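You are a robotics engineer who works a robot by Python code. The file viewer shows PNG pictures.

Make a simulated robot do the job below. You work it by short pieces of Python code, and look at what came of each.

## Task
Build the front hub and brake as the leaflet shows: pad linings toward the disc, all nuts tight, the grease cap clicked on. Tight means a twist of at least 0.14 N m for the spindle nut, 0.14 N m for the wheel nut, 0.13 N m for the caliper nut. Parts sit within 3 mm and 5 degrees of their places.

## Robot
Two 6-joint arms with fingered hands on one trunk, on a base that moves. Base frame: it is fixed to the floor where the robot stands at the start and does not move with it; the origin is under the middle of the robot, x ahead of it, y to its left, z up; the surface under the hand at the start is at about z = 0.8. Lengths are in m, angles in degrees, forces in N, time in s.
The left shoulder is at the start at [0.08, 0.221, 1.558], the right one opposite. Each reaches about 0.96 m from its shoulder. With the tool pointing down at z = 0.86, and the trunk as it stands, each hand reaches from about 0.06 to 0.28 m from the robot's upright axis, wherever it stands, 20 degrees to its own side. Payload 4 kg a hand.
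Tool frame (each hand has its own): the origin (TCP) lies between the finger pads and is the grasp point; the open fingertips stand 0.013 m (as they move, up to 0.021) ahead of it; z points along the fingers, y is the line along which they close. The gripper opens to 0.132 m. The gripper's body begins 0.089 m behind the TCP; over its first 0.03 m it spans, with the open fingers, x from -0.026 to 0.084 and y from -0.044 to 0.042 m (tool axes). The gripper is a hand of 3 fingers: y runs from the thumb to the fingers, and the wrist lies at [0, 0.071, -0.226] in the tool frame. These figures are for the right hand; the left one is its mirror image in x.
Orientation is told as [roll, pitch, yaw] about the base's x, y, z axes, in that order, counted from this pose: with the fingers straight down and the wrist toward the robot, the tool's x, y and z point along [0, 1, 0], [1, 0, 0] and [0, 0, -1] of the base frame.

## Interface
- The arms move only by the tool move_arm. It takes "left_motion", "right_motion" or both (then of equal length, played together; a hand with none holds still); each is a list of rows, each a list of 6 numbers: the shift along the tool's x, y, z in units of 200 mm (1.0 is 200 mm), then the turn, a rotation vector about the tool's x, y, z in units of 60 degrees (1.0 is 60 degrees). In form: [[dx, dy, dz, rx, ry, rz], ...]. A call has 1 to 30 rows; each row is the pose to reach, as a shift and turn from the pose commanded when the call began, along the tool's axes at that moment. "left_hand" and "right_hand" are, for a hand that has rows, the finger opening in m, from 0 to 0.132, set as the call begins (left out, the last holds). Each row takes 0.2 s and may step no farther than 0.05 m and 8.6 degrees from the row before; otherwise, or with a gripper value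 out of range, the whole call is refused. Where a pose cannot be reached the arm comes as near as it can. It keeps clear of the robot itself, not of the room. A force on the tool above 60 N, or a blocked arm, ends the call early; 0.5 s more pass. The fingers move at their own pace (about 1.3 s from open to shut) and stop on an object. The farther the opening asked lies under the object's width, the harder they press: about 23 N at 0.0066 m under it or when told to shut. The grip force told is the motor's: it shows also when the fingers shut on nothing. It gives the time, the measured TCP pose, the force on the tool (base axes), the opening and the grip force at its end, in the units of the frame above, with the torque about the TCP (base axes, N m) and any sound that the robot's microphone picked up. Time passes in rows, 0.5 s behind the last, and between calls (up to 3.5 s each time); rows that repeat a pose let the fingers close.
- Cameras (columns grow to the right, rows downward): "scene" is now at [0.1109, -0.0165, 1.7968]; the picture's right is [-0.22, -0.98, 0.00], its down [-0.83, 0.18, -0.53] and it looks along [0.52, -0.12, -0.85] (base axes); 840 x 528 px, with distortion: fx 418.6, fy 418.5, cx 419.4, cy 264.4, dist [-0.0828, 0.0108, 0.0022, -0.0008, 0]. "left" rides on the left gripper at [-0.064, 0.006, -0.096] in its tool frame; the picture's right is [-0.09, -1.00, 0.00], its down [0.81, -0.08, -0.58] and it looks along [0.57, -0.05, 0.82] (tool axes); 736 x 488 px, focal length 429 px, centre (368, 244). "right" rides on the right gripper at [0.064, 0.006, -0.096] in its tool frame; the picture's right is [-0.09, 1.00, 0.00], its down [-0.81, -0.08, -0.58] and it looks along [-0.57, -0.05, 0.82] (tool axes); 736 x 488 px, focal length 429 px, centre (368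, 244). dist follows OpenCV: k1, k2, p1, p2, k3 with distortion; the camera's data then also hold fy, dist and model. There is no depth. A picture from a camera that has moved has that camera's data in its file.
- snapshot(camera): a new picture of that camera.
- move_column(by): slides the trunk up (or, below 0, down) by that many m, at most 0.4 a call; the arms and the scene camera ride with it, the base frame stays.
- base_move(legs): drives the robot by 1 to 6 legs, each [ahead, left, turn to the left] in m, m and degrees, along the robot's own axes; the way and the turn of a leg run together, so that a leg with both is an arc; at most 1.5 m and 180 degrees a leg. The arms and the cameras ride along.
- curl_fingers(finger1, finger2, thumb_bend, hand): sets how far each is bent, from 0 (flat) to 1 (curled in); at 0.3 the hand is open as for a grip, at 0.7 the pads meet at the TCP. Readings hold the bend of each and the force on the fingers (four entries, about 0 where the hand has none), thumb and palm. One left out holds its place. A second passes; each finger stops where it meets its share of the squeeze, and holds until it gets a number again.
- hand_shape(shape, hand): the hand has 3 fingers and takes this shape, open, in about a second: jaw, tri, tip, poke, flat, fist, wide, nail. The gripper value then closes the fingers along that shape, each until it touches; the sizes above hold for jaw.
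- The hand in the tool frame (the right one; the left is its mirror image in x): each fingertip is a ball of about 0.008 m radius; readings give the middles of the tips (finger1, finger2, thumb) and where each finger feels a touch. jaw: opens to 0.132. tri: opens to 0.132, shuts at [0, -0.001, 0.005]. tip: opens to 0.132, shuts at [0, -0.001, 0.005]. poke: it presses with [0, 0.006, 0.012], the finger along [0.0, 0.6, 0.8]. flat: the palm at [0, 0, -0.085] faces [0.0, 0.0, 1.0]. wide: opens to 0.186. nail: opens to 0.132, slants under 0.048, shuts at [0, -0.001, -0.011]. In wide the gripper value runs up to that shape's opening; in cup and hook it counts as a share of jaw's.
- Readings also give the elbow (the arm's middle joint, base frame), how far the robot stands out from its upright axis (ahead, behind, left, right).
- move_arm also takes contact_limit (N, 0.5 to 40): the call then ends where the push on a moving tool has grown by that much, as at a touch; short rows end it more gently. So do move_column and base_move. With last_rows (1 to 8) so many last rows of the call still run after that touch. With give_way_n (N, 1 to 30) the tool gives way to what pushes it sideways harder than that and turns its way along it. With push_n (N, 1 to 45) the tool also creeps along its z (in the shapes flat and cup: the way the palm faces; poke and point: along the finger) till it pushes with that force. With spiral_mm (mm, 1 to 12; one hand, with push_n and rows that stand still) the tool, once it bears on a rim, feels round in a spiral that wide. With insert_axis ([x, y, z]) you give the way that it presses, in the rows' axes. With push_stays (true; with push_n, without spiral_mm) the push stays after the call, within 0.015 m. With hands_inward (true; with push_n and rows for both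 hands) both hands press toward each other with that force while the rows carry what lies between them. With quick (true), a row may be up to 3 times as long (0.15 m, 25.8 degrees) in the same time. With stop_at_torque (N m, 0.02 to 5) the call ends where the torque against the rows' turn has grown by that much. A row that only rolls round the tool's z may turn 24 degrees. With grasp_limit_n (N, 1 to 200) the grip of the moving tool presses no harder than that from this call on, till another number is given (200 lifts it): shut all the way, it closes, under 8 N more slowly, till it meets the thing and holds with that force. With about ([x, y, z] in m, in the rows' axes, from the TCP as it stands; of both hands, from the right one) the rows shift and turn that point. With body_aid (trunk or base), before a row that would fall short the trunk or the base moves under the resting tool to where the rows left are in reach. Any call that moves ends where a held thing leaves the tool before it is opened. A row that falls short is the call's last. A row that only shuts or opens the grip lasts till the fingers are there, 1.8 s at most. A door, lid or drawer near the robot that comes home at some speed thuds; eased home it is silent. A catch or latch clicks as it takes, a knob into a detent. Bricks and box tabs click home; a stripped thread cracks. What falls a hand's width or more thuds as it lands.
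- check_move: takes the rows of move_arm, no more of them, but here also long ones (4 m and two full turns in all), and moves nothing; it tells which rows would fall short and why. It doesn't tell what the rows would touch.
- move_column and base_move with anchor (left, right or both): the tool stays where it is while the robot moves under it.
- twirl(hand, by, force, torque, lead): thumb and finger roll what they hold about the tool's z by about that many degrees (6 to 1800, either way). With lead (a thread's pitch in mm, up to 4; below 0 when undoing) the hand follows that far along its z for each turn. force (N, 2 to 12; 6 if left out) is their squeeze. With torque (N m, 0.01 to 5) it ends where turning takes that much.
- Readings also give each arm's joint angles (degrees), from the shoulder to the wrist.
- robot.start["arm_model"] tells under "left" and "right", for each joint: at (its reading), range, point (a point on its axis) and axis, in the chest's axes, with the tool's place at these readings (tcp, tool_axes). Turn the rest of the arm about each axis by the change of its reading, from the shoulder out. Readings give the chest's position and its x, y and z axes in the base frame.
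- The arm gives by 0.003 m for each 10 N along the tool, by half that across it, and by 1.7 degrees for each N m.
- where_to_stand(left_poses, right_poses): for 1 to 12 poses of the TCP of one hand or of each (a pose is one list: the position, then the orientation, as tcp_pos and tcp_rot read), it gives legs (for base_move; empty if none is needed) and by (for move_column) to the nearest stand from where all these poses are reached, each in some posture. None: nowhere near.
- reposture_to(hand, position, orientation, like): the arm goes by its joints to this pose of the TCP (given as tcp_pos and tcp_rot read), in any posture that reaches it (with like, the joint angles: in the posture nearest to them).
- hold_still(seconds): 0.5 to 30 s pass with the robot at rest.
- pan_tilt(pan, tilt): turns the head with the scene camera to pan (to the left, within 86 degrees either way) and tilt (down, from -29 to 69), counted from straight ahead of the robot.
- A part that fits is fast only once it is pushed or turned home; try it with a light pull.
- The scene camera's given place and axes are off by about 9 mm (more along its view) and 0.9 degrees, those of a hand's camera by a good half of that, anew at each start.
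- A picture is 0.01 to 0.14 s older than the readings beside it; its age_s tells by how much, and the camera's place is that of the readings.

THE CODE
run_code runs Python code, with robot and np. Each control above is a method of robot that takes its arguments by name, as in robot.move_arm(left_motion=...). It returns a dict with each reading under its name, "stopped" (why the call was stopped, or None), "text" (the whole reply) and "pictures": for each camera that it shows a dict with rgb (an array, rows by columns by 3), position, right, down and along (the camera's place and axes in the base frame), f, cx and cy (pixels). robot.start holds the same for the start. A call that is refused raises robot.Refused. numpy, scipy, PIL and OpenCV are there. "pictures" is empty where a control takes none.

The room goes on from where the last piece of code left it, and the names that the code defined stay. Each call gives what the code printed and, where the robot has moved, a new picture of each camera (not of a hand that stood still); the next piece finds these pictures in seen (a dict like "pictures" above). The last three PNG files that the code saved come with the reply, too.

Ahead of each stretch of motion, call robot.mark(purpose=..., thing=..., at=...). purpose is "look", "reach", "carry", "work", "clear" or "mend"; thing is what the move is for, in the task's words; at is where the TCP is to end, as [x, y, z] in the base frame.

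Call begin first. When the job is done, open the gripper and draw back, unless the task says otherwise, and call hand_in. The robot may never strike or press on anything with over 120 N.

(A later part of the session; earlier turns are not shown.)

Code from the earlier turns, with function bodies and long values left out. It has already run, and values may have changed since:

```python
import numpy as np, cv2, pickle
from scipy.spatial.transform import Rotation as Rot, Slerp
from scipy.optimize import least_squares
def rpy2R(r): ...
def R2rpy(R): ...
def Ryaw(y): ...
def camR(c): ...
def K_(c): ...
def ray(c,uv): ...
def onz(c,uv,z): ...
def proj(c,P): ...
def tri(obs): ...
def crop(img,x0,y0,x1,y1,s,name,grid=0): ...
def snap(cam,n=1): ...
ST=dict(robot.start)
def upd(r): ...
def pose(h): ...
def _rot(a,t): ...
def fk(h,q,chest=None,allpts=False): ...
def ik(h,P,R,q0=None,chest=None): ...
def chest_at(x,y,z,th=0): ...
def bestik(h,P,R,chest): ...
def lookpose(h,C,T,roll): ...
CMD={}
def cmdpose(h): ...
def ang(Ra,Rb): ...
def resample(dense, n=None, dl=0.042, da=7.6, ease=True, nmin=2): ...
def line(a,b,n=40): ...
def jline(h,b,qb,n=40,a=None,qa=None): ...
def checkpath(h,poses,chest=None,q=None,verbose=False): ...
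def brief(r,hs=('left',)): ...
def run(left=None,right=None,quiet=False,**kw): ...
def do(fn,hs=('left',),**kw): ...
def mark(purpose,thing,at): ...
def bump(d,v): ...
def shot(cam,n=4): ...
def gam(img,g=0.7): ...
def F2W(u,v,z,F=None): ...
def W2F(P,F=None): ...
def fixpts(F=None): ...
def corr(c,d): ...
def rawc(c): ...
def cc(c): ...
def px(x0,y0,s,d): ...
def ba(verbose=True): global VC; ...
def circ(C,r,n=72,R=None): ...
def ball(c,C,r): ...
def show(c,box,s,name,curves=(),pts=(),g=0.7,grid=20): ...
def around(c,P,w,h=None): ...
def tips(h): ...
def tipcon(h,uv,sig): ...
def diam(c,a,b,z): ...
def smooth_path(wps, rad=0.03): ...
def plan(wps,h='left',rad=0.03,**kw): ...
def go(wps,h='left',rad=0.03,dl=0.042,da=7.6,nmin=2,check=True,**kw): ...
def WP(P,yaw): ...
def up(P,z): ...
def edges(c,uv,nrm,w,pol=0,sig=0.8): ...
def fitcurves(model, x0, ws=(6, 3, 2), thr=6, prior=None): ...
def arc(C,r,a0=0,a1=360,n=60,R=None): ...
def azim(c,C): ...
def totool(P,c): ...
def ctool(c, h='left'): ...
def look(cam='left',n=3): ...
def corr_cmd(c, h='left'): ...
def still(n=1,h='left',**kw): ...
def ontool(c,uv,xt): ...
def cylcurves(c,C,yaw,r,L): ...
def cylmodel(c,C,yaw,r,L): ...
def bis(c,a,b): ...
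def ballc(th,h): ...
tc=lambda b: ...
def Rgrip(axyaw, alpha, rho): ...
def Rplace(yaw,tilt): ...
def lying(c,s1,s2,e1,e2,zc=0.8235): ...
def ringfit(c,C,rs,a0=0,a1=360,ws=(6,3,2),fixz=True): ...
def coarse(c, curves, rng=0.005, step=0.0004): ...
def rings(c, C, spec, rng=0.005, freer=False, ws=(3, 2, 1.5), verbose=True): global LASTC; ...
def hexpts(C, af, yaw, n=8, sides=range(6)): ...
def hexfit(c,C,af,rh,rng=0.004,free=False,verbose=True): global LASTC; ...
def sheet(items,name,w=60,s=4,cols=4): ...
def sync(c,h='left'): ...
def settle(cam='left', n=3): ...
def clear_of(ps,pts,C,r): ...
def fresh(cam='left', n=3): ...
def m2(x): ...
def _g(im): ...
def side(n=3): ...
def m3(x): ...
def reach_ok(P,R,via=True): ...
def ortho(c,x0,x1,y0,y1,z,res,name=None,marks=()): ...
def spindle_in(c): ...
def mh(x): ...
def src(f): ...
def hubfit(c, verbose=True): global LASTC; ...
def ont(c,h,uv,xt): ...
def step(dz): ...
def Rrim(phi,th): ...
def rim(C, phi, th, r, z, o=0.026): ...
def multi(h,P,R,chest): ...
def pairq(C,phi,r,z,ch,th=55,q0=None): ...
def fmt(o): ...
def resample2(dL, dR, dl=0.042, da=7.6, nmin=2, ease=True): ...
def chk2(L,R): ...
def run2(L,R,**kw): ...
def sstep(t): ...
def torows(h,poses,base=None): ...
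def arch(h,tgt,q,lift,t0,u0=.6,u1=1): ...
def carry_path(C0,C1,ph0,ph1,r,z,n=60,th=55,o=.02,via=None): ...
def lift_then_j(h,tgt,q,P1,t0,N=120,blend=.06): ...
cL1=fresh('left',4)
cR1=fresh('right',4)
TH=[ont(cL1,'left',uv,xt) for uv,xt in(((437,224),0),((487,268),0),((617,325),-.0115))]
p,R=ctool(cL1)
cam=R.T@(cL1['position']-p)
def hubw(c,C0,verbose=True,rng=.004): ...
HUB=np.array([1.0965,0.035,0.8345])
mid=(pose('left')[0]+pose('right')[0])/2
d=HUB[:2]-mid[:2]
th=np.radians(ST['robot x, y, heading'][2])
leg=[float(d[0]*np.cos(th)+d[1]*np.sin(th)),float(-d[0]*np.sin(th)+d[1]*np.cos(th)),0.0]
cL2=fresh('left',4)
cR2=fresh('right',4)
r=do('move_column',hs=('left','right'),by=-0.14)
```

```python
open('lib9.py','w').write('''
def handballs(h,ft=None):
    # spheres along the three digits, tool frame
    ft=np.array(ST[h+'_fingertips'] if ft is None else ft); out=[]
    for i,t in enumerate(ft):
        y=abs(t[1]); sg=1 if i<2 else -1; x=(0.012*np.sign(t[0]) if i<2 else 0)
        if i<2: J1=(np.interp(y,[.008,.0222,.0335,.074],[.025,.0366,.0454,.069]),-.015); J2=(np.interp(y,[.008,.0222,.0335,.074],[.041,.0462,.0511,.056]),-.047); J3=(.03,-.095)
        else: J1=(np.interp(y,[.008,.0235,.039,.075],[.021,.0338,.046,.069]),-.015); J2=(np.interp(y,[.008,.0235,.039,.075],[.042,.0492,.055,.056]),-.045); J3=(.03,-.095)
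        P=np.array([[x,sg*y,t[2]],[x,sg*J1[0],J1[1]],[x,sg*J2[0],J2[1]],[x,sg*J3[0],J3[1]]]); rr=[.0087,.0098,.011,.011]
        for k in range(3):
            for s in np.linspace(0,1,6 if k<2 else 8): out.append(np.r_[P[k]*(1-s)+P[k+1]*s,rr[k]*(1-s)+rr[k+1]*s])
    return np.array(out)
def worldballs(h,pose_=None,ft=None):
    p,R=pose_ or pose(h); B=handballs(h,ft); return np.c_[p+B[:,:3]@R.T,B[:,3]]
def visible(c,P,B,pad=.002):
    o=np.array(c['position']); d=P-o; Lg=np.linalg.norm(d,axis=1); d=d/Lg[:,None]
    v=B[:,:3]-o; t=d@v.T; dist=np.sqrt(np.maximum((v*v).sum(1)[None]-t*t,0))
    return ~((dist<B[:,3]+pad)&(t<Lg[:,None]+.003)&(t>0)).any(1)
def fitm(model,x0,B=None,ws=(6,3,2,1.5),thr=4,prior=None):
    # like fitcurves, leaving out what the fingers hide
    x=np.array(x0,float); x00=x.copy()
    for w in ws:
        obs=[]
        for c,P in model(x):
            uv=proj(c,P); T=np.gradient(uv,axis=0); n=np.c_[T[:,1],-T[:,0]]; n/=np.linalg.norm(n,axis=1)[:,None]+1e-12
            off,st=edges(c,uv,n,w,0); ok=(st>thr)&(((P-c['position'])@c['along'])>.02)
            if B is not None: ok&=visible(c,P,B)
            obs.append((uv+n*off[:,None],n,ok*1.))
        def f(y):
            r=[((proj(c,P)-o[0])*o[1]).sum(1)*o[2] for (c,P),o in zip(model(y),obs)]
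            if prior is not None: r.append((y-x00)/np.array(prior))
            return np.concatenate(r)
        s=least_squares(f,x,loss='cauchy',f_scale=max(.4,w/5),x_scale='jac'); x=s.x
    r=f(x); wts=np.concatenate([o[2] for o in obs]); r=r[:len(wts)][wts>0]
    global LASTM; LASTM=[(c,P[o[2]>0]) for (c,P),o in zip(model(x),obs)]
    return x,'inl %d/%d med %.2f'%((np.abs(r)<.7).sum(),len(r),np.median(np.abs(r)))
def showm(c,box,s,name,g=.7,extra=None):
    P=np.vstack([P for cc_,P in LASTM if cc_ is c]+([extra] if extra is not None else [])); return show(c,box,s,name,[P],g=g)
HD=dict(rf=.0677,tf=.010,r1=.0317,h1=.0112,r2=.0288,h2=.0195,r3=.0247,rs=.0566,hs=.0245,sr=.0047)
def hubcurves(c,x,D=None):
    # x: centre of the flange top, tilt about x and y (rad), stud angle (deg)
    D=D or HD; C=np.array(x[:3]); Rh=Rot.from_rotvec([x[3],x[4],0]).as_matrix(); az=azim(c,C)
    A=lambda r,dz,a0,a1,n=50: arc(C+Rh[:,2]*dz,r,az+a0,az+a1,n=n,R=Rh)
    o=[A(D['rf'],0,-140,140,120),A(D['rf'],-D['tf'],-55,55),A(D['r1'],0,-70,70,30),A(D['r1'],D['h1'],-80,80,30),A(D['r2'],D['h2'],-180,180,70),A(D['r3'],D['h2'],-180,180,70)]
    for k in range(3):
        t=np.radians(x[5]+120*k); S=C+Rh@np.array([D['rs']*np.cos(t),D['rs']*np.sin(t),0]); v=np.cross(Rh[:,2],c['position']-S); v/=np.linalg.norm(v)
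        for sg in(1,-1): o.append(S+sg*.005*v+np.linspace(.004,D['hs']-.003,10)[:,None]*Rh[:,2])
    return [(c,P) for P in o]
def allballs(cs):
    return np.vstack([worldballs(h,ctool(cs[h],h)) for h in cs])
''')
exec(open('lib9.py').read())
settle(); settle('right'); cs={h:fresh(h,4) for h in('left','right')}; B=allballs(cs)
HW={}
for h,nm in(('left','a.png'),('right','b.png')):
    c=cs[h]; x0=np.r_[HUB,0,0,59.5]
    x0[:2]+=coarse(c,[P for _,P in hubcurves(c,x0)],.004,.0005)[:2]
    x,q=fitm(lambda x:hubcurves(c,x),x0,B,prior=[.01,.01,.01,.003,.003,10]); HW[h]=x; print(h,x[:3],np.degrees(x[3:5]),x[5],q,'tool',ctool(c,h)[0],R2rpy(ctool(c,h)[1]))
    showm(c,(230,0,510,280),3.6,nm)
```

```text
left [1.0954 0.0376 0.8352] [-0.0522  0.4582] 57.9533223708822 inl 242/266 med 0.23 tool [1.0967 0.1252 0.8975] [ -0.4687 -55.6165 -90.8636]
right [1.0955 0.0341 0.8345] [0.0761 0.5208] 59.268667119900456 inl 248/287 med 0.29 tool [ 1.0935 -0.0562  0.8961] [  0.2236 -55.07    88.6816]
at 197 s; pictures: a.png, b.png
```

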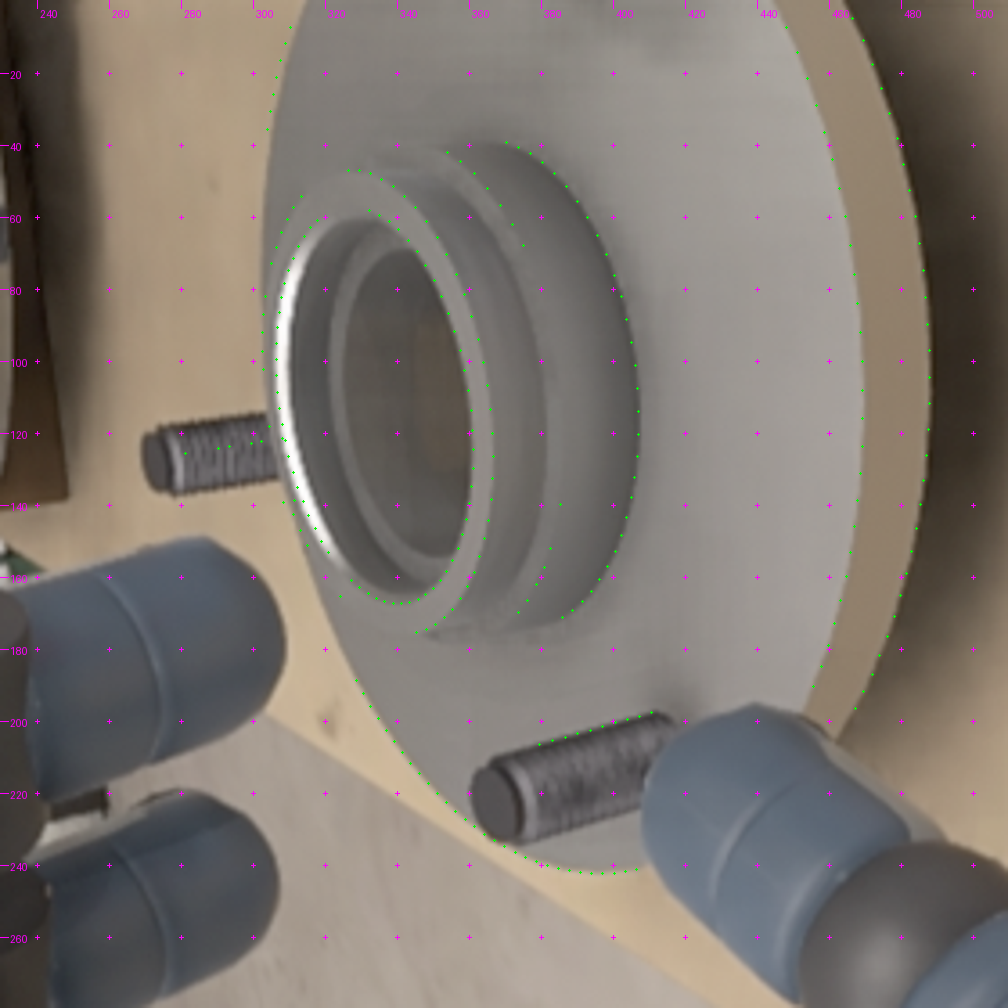

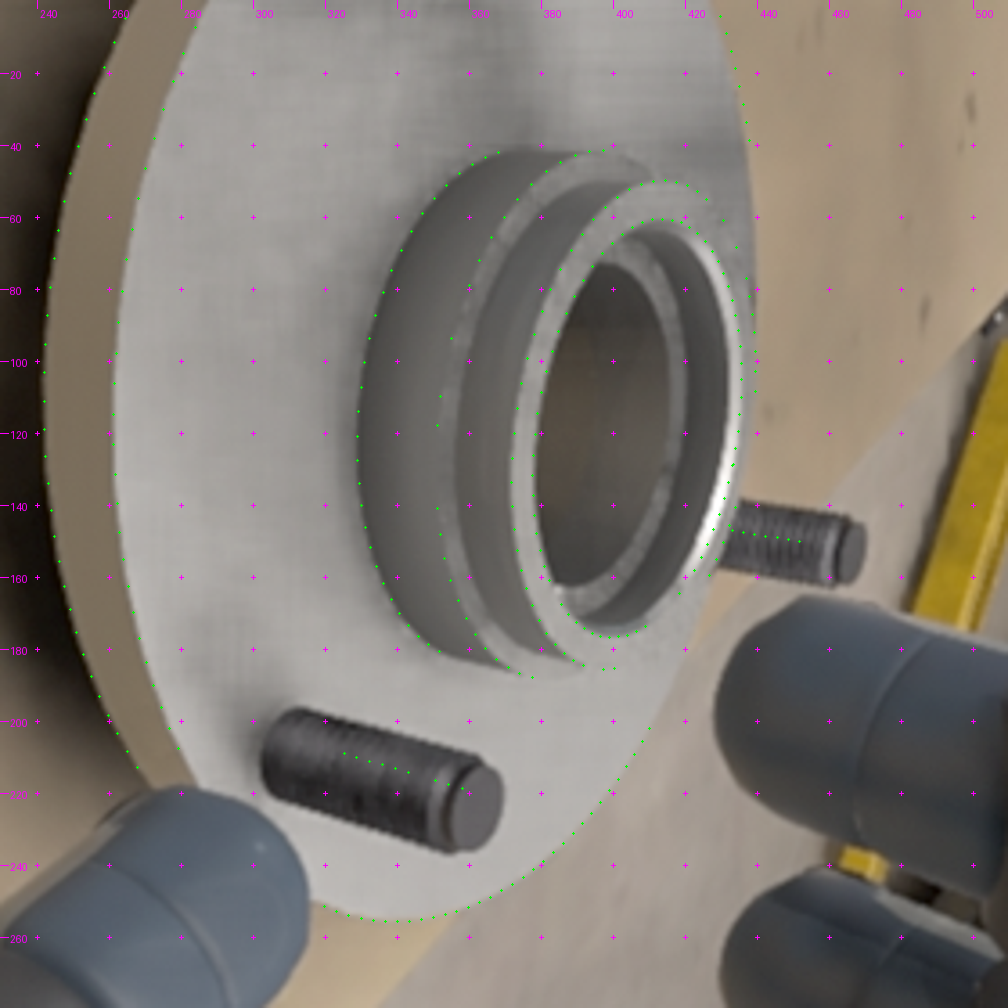

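```python
sA,ra=tri([(cs['left'],(368,223)),(cs['right'],(466,153))]); sB,rb=tri([(cs['left'],(273,127.5)),(cs['right'],(362.5,223))])
C=np.array([1.0955,.0358,0]); 
for S,r_ in((sA,ra),(sB,rb)): print(S,r_,np.degrees(np.arctan2(*(S-C)[1::-1])),np.linalg.norm((S-C)[:2]))
keys=['rf','tf','r1','h1','r2','h2','r3']
views=[cs['left'],cs['right'],cL2,cR2]
def mod(x):
    D=dict(HD); D.update(zip(keys,x[3:10])); o=[]
    for i,c in enumerate(views): o+=hubcurves(c,np.r_[x[:3]+x[10+3*i:13+3*i],0,0,63],D)[:6]
    return o
x0=np.r_[1.0955,.0358,.8345,[HD[k] for k in keys],np.zeros(12)]
x0[10:13]=[0,.0015,0]; x0[13:16]=[0,-.0015,0]
x,q=fitm(mod,x0,None,ws=(5,3,2,1.5),prior=[.01]*3+[.003]*7+[.0004]*12); print(x[:3],dict(zip(keys,np.round(x[3:10],4))),np.round(x[10:].reshape(4,3)*1000,1),q)
```

```text
[1.1298 0.0809 0.8604] [array([ 0.2, -0.2]), array([0.1, 0.2])] 52.77394447643648 0.05668154197787853
[ 1.1185 -0.0155  0.8608] [array([ 0.2, -0.3]), array([0.3, 0.4])] -65.9016407553875 0.056219421838111044
[1.0964 0.0355 0.8337] {'rf': np.float64(0.068), 'tf': np.float64(0.0101), 'r1': np.float64(0.0318), 'h1': np.float64(0.0117), 'r2': np.float64(0.0287), 'h2': np.float64(0.0193), 'r3': np.float64(0.0236)} [[-0.   0.6 -0.1]
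 [-0.   0.1 -0.7]
 [-0.  -0.   0.1]
 [ 0.5  0.   0. ]] inl 918/1155 med 0.22
at 197 s; pictures: none, as the robot has not moved
```

```python
HD.update(rf=.068,tf=.0101,r1=.0318,h1=.0117,r2=.0287,h2=.0193,r3=.0236,hs=.0262)
HUB=np.array([1.0957,.0357,.834]); PH=83.5
for h in cs: sync(cs[h],h)
def pairpath(wps,rad=.012):
    # wps: list of (left pose,right pose)
    return [smooth_path([cmdpose(h)]+[w[i] for w in wps],rad) for i,h in enumerate(('left','right'))]
def pair(C,ph,r,z,o,th=55): return rim(C,ph,th,r,z,o),rim(C,ph-180,th,r,z,o)
Cb=HUB+[-.0008,0,0]
L,Rr=resample2(*pairpath([pair(Cb,PH,.092,.83,.029),pair(Cb,PH,.086,.8145,.029)]),dl=.012,da=3)
print(len(L),checkpath('left',L),checkpath('right',Rr)); t=chk2(L,Rr); assert t.startswith('every'),t
mark('reach','hub',pair(Cb,PH,.061,.8125,.029)[0][0])
r=run2(L,Rr); print(L[-1][0],Rr[-1][0])
```

```text
7 {'err': np.float64(0.0), 'margin': np.float64(8.1), 'jump': np.float64(3.5), 'elbow': 44, 'q': array([  15.,   46.,    0.,   44.,   14.,  -96., -111.])} {'err': np.float64(0.0), 'margin': np.float64(14.2), 'jump': np.float64(1.7), 'elbow': 64, 'q': array([-17.,  35.,   0.,  64.,  14., -93., -65.])}
t=199.3 stopped=None
 left pos [1.1037, 0.1101, 0.8333] rot [0.1, -54.8, -96.6] F [-0.8, 0.9, -0.6] T [-0.02, 0.03, -0.03] open 0.0300 grip 0.0
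 right pos [1.0861, -0.0384, 0.8358] rot [-0.3, -54.9, 83.8] F [-0.4, -0.5, -1.1] T [0.05, 0.02, 0.01] open 0.0291 grip 0.1
 left joints allow a turn about the tool's z of: [60.0, -20.0]
 right joints allow a turn about the tool's z of: [130.0, -100.0]
[1.1035 0.1113 0.8356] [ 1.0863 -0.0399  0.8356]
at 199 s; pictures: scene, right, left
```

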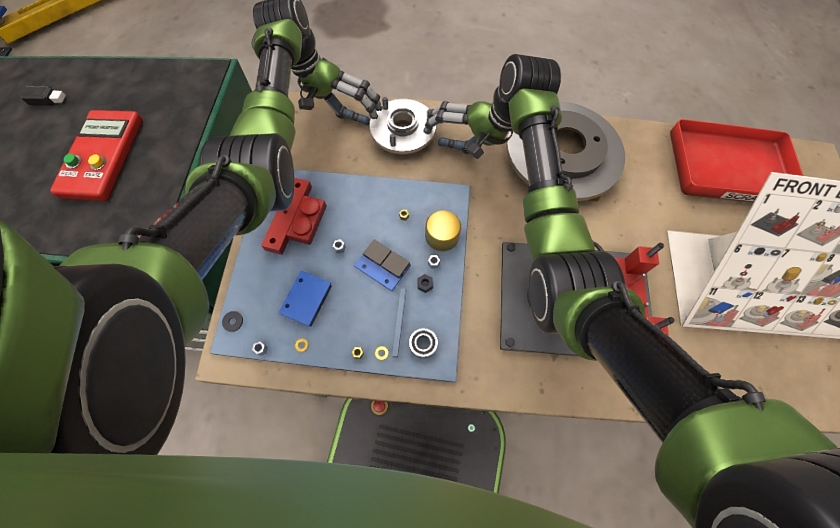

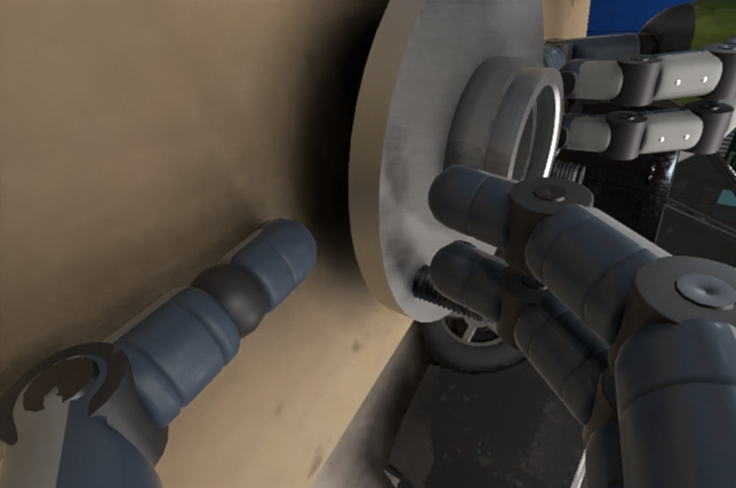

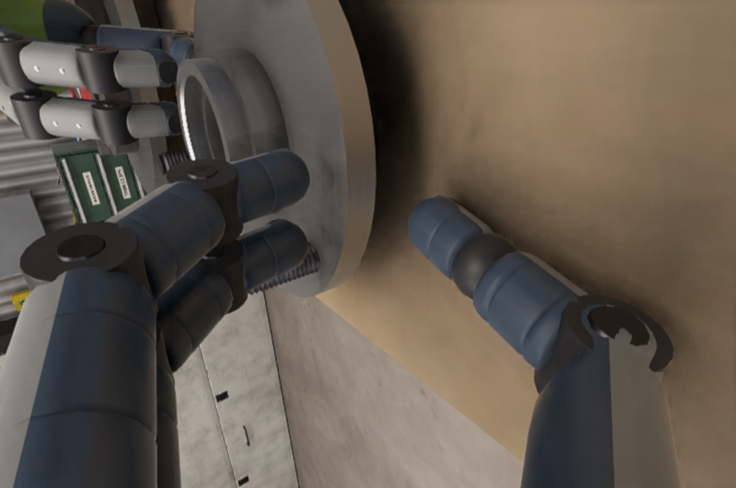

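```python
def both(n=4):
    settle(); settle('right'); return {h:fresh(h,n) for h in('left','right')}
def hubsee(cs,x0,tiltsd=.002,pics=True,rng=.003):
    B=allballs(cs); out={}
    for h,nm,box in(('left','a.png',(130,0,430,330)),('right','b.png',(310,0,610,330))):
        c=cs[h]; x1=np.array(x0,float)
        x,q=fitm(lambda x:hubcurves(c,x)[:6],x1,B,ws=(8,5,3,2,1.5),prior=[.01,.01,.01,tiltsd,tiltsd,.01]); out[h]=x
        p,R=ctool(c,h); e=-R[:,2]*[1,1,0]; e/=np.linalg.norm(e); t=np.cross([0,0,1],e)
        ft=np.array(ST[h+'_fingertips'])@R.T+p-x[:3]
        print(h,x[:3],np.degrees(x[3:5]),q,'| TCP',p,'\n   tips rad',ft@e,'tan',ft@t,'z',ft[:,2])
        if pics: showm(c,box,3.2,nm)
    return out
cs=both(); HW=hubsee(cs,np.r_[HUB,0,0,53.5])
```

```text
left [1.0971 0.0362 0.8338] [0.0442 0.0238] inl 130/182 med 0.26 | TCP [1.1056 0.1111 0.8344] 
   tips rad [0.0585 0.0583 0.0863] tan [ 0.0119 -0.0121 -0.0001] z [ 0.0155  0.016  -0.0212]
right [1.0974 0.0347 0.8334] [-0.1365  0.0281] inl 130/187 med 0.28 | TCP [ 1.0875 -0.04    0.8356] 
   tips rad [0.0582 0.0586 0.0865] tan [-0.0137  0.0106 -0.0017] z [ 0.0171  0.0178 -0.0199]
at 199 s; pictures: a.png, b.png
```

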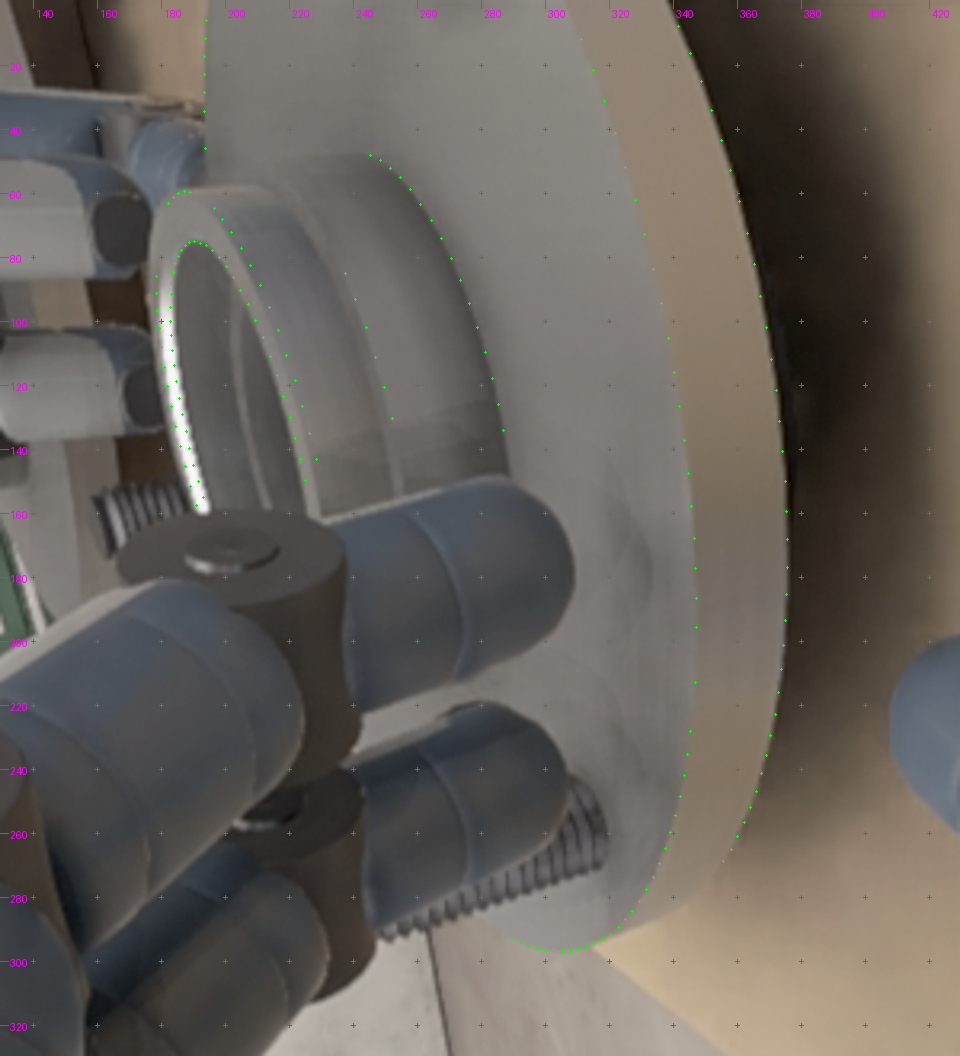

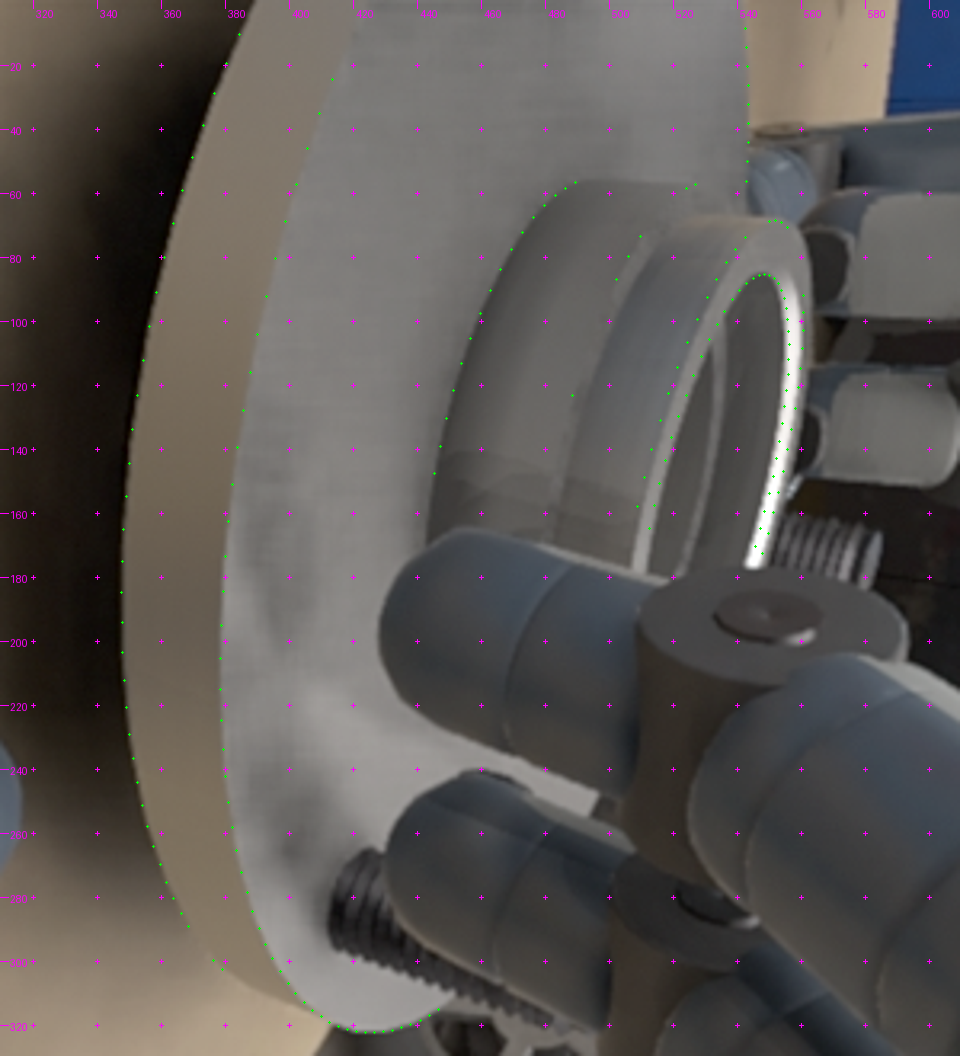

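```python
for h in cs: sync(cs[h],h)
def et(h):
    R=cmdpose(h)[1]; e=-R[:,2]*[1,1,0]; e/=np.linalg.norm(e); return e,np.cross([0,0,1],e)
def shifted(h,dr=0,dt=0,dz=0):
    p,R=cmdpose(h); e,t=et(h); return p+e*dr+t*dt+[0,0,dz],R
L=[shifted('left',-.0228*s,.0005*min(1,3*s),0) for s in(.1,.3,.55,.8,.95,1)]
Rr=[shifted('right',-.0228*s,.001*min(1,3*s),-.0012*min(1,4*s)) for s in(.1,.3,.55,.8,.95,1)]
r=run(left=L,right=Rr,contact_limit=7)
for h in('left','right'): print(h,r.get(h+'_touch'),r[h+'_finger forces'])
cs=both(); HW=hubsee(cs,np.r_[1.0972,.0355,.8336,0,0,53.5],pics=False)
```

```text
t=201.2 stopped=None
 left pos [1.1006, 0.0898, 0.8359] rot [0.1, -54.8, -96.6] F [1.5, 1.4, -0.3] T [0.01, 0.01, 0.03] open 0.0292 grip 0.0
 right pos [1.0903, -0.0167, 0.8359] rot [-0.3, -54.9, 83.8] F [-0.8, -0.4, 0.5] T [0.01, -0.01, 0.0] open 0.0291 grip 0.0
 left_touch: [[-0.0073, 0.0224, 0.014], [0.0069, 0.0219, 0.0131], -]
 right_touch: [[0.0083, 0.028, 0.0096], -, -]
 left joints allow a turn about the tool's z of: [70.0, -30.0]
 right joints allow a turn about the tool's z of: [70.0, -100.0]
left [[-0.0073, 0.0224, 0.014], [0.0069, 0.0219, 0.0131], None] [0.3, 1.7, 0.0, 0.0, 0.1, 0.1]
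right [[0.0083, 0.028, 0.0096], None, None] [0.5, 0.1, 0.0, 0.0, 0.0, 0.1]
left [1.0962 0.037  0.8328] [0.1076 0.0833] inl 147/188 med 0.22 | TCP [1.1002 0.0913 0.8347] 
   tips rad [0.0376 0.0382 0.0654] tan [ 0.0139 -0.01    0.0019] z [ 0.0168  0.0163 -0.0199]
right [1.0964 0.0354 0.8341] [-0.0784  0.2391] inl 143/185 med 0.23 | TCP [ 1.0908 -0.0173  0.8361] 
   tips rad [0.0359 0.0363 0.0641] tan [-0.0119  0.0124 -0.0001] z [ 0.0169  0.0175 -0.0201]
at 201 s; pictures: scene, right, left
```

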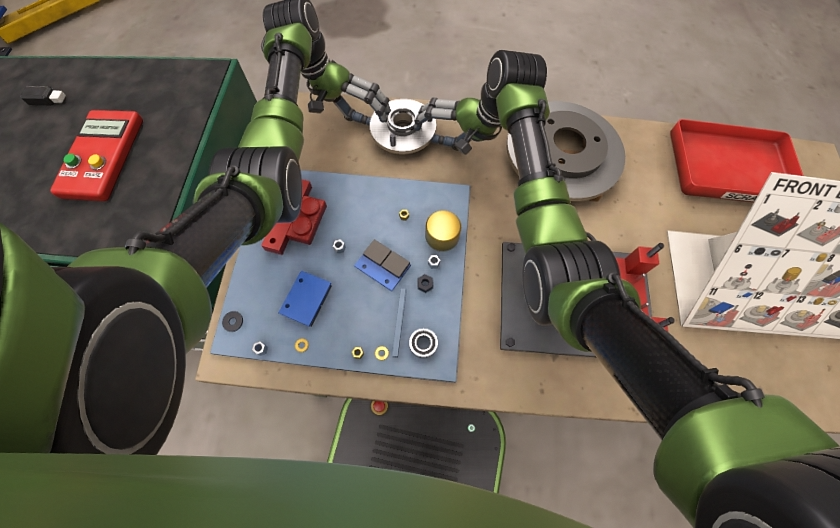

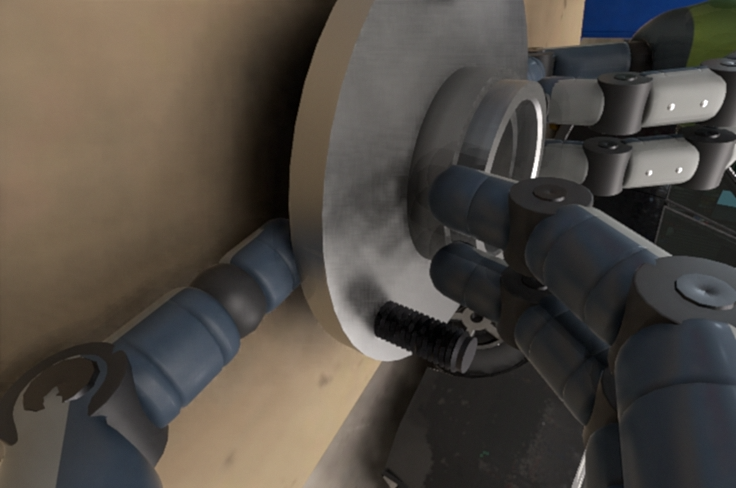

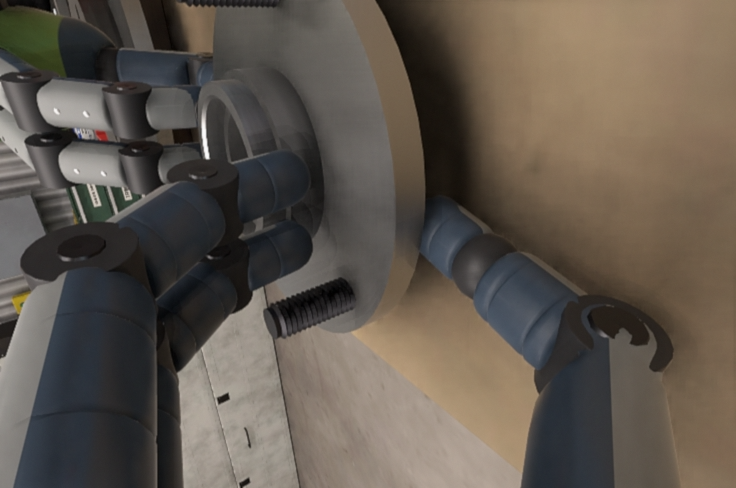

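```python
r=run(left=[shifted('left',-.0003,-.001,-.002)]*2,right=[shifted('right',0,0,-.002)]*2,left_hand=0.023,right_hand=0.023,grasp_limit_n=200)
r=run(left=[shifted('left',-.002*s) for s in(.5,1,1,1,1)],right=[shifted('right',-.0015*s) for s in(.5,1,1,1,1)],left_hand=0.013,right_hand=0.013)
for h in('left','right'): print(h,r.get(h+'_touch'),r[h+'_finger forces'],r[h+'_fingertips'])
cs=both(); HW=hubsee(cs,np.r_[1.0963,.036,.8336,0,0,53.5],pics=False)
```

```text
!! off from commanded right [-0.0006  0.0011  0.003 ] 0.7482400306092732
t=202.3 stopped=None
 left pos [1.1014, 0.0902, 0.8324] rot [0.1, -54.8, -96.6] F [-0.6, 1.3, -0.6] T [-0.01, 0.01, -0.01] open 0.0213 grip 0.0
 right pos [1.0905, -0.0163, 0.8354] rot [-0.4, -55.6, 84.0] F [-1.0, -0.7, 3.0] T [0.45, -0.08, -0.01] open 0.0282 grip 16.6
 left_touch: [-, [0.0076, 0.0232, 0.0114], -]
 right_touch: [[0.0108, 0.0223, 0.0139], [-0.01, 0.0222, 0.0147], [-0.0002, -0.0165, -0.0037]]
 left joints allow a turn about the tool's z of: [70.0, -30.0]
 right joints allow a turn about the tool's z of: [70.0, -100.0]
!! off from commanded left [-0.0033  0.0025 -0.0009] 0.6544528870565017
!! off from commanded right [0.0002 0.0006 0.0031] 1.23080546433924
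t=203.4 stopped=None
 left pos [1.0999, 0.0886, 0.8315] rot [0.0, -55.5, -96.6] F [-2.1, 2.4, 0.1] T [-0.41, 0.0, -0.05] open 0.0190 grip 22.2
 right pos [1.0915, -0.0153, 0.8355] rot [-0.4, -56.1, 83.9] F [-3.0, -1.7, 3.7] T [0.69, -0.06, 0.04] open 0.0286 grip 22.6
 left_mean force: [-1.65, 2.36, -0.12]
 left_touch: [[-0.0115, 0.0088, 0.0116], [0.0107, 0.0097, 0.0121], [0.0002, -0.0132, -0.0041]]
 right_mean force: [-1.55, -2.2, 4.06]
 right_touch: [[0.0106, 0.0214, 0.0149], [-0.0103, 0.0212, 0.0145], [0.0, -0.0167, -0.0039]]
 left joints allow a turn about the tool's z of: [70.0, -30.0]
 right joints allow a turn about the tool's z of: [70.0, -100.0]
left [[-0.0115, 0.0088, 0.0116], [0.0107, 0.0097, 0.0121], [0.0002, -0.0132, -0.0041]] [7.3, 10.1, 0.0, 0.1, 21.6, 0.0] [[-0.0115, 0.0123, 0.0021], [0.0123, 0.0123, 0.003], [-0.0004, -0.0165, 0.0026]]
right [[0.0106, 0.0214, 0.0149], [-0.0103, 0.0212, 0.0145], [0.0, -0.0167, -0.0039]] [12.0, 11.9, 0.1, 0.0, 20.0, 0.0] [[0.0123, 0.022, 0.0054], [-0.012, 0.0223, 0.0047], [-0.0002, -0.02, 0.0029]]
left [1.097  0.0363 0.8331] [0.0127 0.0625] inl 133/174 med 0.26 | TCP [1.1014 0.0884 0.8315] 
   tips rad [0.0436 0.0428 0.0594] tan [ 0.013  -0.0108  0.0019] z [ 0.0073  0.0068 -0.0167]
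right [1.0969 0.0363 0.8345] [-0.0332  0.2045] inl 129/183 med 0.29 | TCP [ 1.0915 -0.0155  0.8359] 
   tips rad [0.0354 0.0358 0.0609] tan [-0.0119  0.0124  0.0008] z [ 0.0166  0.0173 -0.0168]
at 203 s; pictures: scene, left
```

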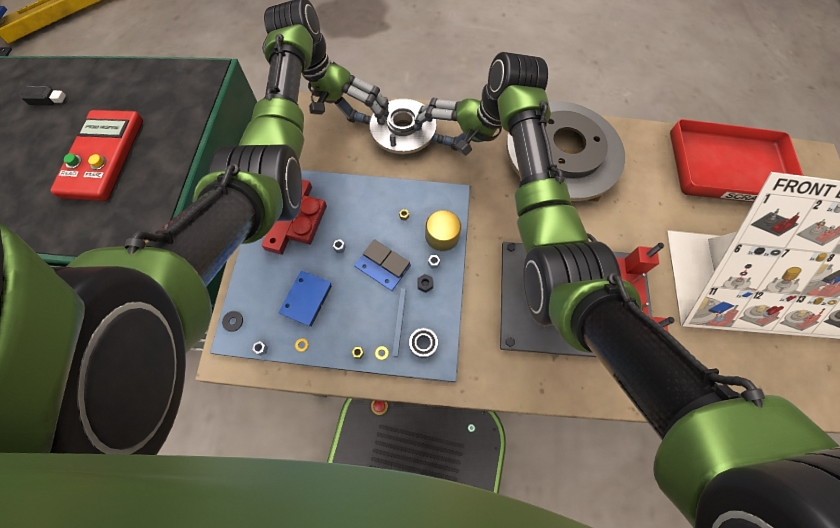

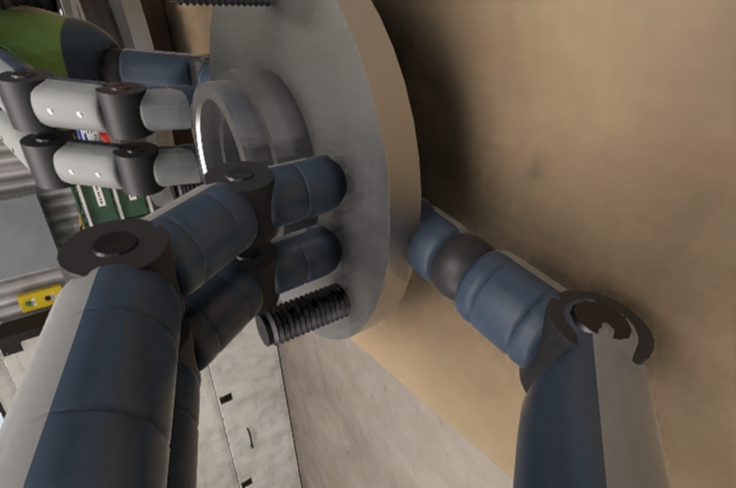

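```python
mark('mend','hub',cmdpose('right')[0])
r=run(right=[shifted('right',.003*s,0,.001*s) for s in(.3,1,1)],right_hand=0.033)
r=run(right=[shifted('right',.001*s,0,-.001*s) for s in(.5,1)],right_hand=0.021)
print(r.get('right_touch'),r['right_fingertips'])
cs=both(); HW=hubsee(cs,np.r_[1.097,.036,.8336,0,0,53.5],pics=False)
```

```text
t=205.3 stopped=None
 right pos [1.0898, -0.0175, 0.8344] rot [-0.3, -54.9, 83.9] F [0.5, -1.3, -0.2] T [0.03, 0.02, -0.05] open 0.0328 grip 0.0
 left_touch: [[-0.0114, 0.0098, 0.0105], [0.0114, 0.0106, 0.0105], [0.0007, -0.0127, -0.0037]]
 right_touch: [[0.0083, 0.028, 0.0112], [-0.0069, 0.0287, 0.0116], [-0.0001, -0.0174, -0.0048]]
 right joints allow a turn about the tool's z of: [70.0, -100.0]
!! off from commanded right [-0.0002  0.0023  0.0023] 0.35352446613678123
t=206.3 stopped=None
 right pos [1.0907, -0.0176, 0.8347] rot [-0.4, -55.1, 84.1] F [-1.3, 1.2, 2.5] T [0.14, -0.03, 0.02] open 0.0297 grip 8.8
 left_touch: [[-0.0122, 0.0086, 0.0109], [0.0106, 0.01, 0.0111], [0.0003, -0.0137, -0.003]]
 right_touch: [[0.0096, 0.0233, 0.0141], [-0.0099, 0.0233, 0.0143], [-0.0001, -0.0169, -0.0031]]
 right joints allow a turn about the tool's z of: [70.0, -100.0]
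[[0.0096, 0.0233, 0.0141], [-0.0099, 0.0233, 0.0143], [-0.0001, -0.0169, -0.0031]] [[0.0116, 0.0231, 0.0046], [-0.0119, 0.0232, 0.0054], [0.0, -0.0219, 0.0029]]
left [1.0966 0.0357 0.8342] [0.6552 0.0334] inl 125/174 med 0.26 | TCP [1.1013 0.0879 0.833 ] 
   tips rad [0.0438 0.043  0.0592] tan [ 0.0128 -0.011   0.0011] z [ 0.0077  0.0072 -0.0171]
right [1.0986 0.0355 0.8347] [0.6143 0.0581] inl 133/182 med 0.27 | TCP [ 1.0919 -0.0181  0.8352] 
   tips rad [0.0371 0.0363 0.0641] tan [-0.0123  0.0112 -0.0006] z [ 0.0168  0.0165 -0.0191]
at 206 s; pictures: scene
```

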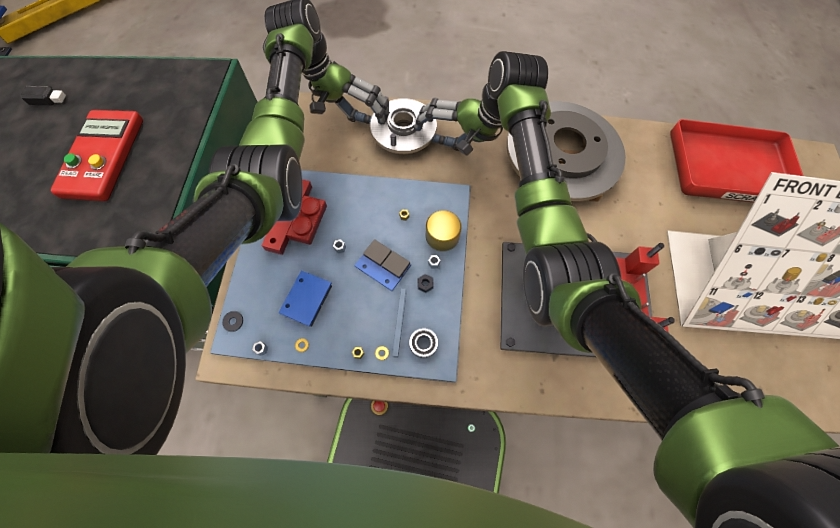

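```python
r=run(right=[shifted('right',.003*s) for s in(.5,1,1)])
print(r.get('right_touch'),r['right_fingertips'])
cs=both(); HW=hubsee(cs,np.r_[1.097,.036,.834,0,0,53.5],pics=False)
```

```text
!! off from commanded right [-0.0002  0.0018  0.0038] 0.7601725803957449
t=207.6 stopped=None
 right pos [1.0903, -0.0211, 0.8362] rot [-0.5, -55.6, 84.1] F [1.0, 3.9, 2.2] T [0.45, -0.03, -0.02] open 0.0287 grip 17.9
 left_touch: [[-0.0124, 0.0086, 0.0109], [0.0112, 0.01, 0.0113], [0.0001, -0.013, -0.003]]
 right_touch: [[0.0086, 0.0229, 0.0141], [-0.0067, 0.0216, 0.0139], [0.0008, -0.0155, -0.002]]
 right joints allow a turn about the tool's z of: [80.0, -100.0]
[[0.0086, 0.0229, 0.0141], [-0.0067, 0.0216, 0.0139], [0.0008, -0.0155, -0.002]] [[0.0116, 0.0231, 0.0046], [-0.0122, 0.0226, 0.0061], [-0.0004, -0.0195, 0.0029]]
left [1.0973 0.0332 0.8341] [0.0596 0.0748] inl 136/181 med 0.27 | TCP [1.1023 0.0855 0.8323] 
   tips rad [0.0439 0.0428 0.0592] tan [ 0.0127 -0.0104  0.0011] z [ 0.0072  0.0056 -0.0176]
right [1.0978 0.0332 0.8342] [-0.0996  0.1346] inl 139/178 med 0.28 | TCP [ 1.0909 -0.0211  0.8353] 
   tips rad [0.0379 0.0369 0.0633] tan [-0.0124  0.0114 -0.0003] z [ 0.0176  0.0164 -0.0166]
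at 208 s; pictures: scene
```

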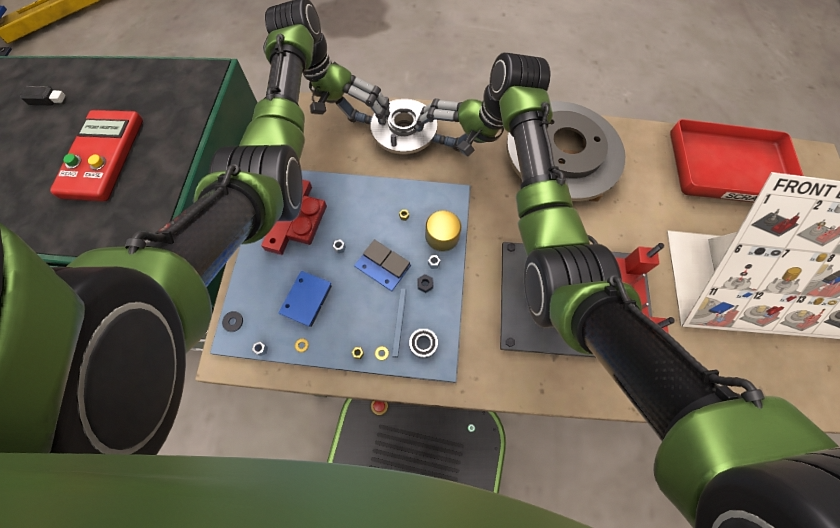

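```python
r=run(right=[shifted('right',0,0,.001)]*2+[shifted('right',.003,0,.001)]*3,right_hand=0.032)
print(r.get('right_touch'),r['right_fingertips'])
cs=both(); HW=hubsee(cs,np.r_[1.097,.034,.834,0,0,53.5],pics=False)
```

```text
t=208.7 stopped=None
 right pos [1.0888, -0.0241, 0.8333] rot [-0.4, -54.8, 84.0] F [-0.7, 1.0, 0.9] T [0.0, 0.01, 0.01] open 0.0331 grip 0.0
 left_mean force: [-0.8, -0.83, 0.28]
 left_touch: [[-0.0122, 0.0091, 0.0105], [0.0105, 0.0097, 0.0112], [-0.0006, -0.0121, -0.0041]]
 right_mean force: [0.26, -0.32, 0.17]
 right joints allow a turn about the tool's z of: [80.0, -100.0]
None [[0.0115, 0.0234, 0.0049], [-0.0116, 0.0243, 0.0058], [0.0, -0.0252, 0.004]]
left [1.0973 0.0329 0.8342] [ 0.6964 -0.0176] inl 126/181 med 0.33 | TCP [1.1024 0.0852 0.8329] 
   tips rad [0.0439 0.0428 0.0593] tan [ 0.0125 -0.0106  0.0007] z [ 0.0076  0.006  -0.0172]
right [1.0977 0.0332 0.8345] [0.3117 0.0197] inl 130/181 med 0.30 | TCP [ 1.0899 -0.0256  0.8343] 
   tips rad [0.0418 0.0404 0.0705] tan [-0.0126  0.0105 -0.001 ] z [ 0.016   0.0163 -0.0231]
at 209 s; pictures: scene, right
```

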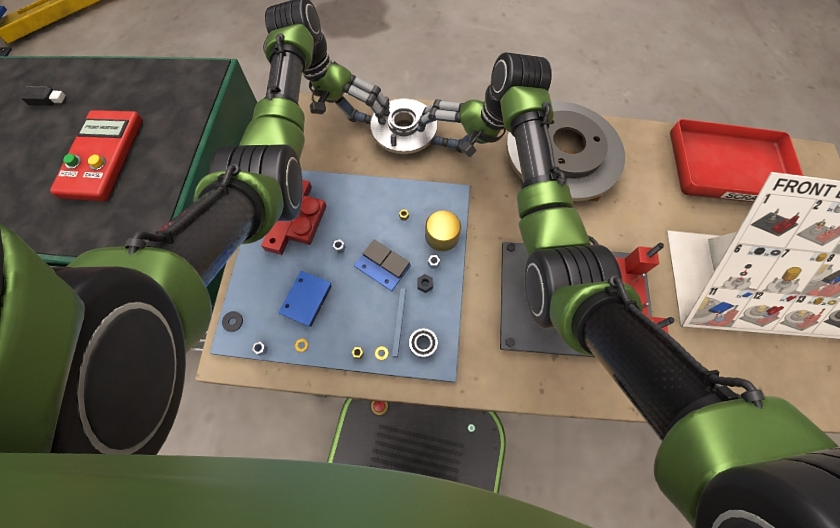

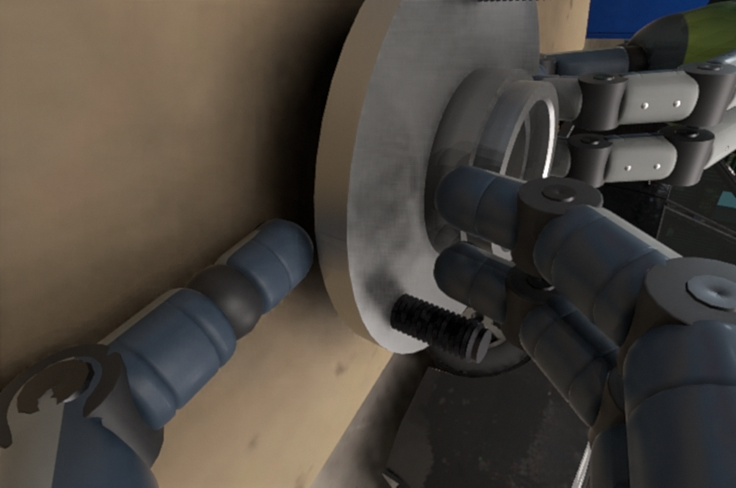

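```python
sync(cs['right'],'right')
r=run(right=[shifted('right',0,.0005,-.0008)]*2+[shifted('right',-.0055*s,.0007,-.0008) for s in(.4,.8,1,1)],right_hand=0.022)
print(r.get('right_touch'),r['right_fingertips'])
cs=both(); HW=hubsee(cs,np.r_[1.097,.033,.834,0,0,53.5],pics=False)
```

```text
t=210.7 stopped=None
 right pos [1.0898, -0.0196, 0.8327] rot [-0.4, -54.8, 84.0] F [-0.8, 0.5, 0.0] T [-0.01, 0.02, -0.01] open 0.0212 grip 0.1
 left_touch: [[-0.0112, 0.0096, 0.0112], [0.0104, 0.0102, 0.011], [-0.0002, -0.0129, -0.0037]]
 right_touch: [-, -, [0.0002, -0.0161, -0.0052]]
 right joints allow a turn about the tool's z of: [70.0, -100.0]
[None, None, [0.0002, -0.0161, -0.0052]] [[0.0123, 0.0187, 0.0062], [-0.013, 0.0186, 0.0063], [0.0011, -0.0211, 0.005]]
left [1.0972 0.033  0.8342] [0.5499 0.0004] inl 133/188 med 0.29 | TCP [1.1023 0.0854 0.8327] 
   tips rad [0.0439 0.0428 0.0593] tan [ 0.0124 -0.0107  0.0007] z [ 0.0074  0.0059 -0.0174]
right [1.0973 0.0336 0.8337] [0.2926 0.0783] inl 127/176 med 0.31 | TCP [ 1.0906 -0.0198  0.8329] 
   tips rad [0.038  0.038  0.0619] tan [-0.0129  0.0124 -0.0017] z [ 0.0109  0.0108 -0.021 ]
at 211 s; pictures: scene, right
```

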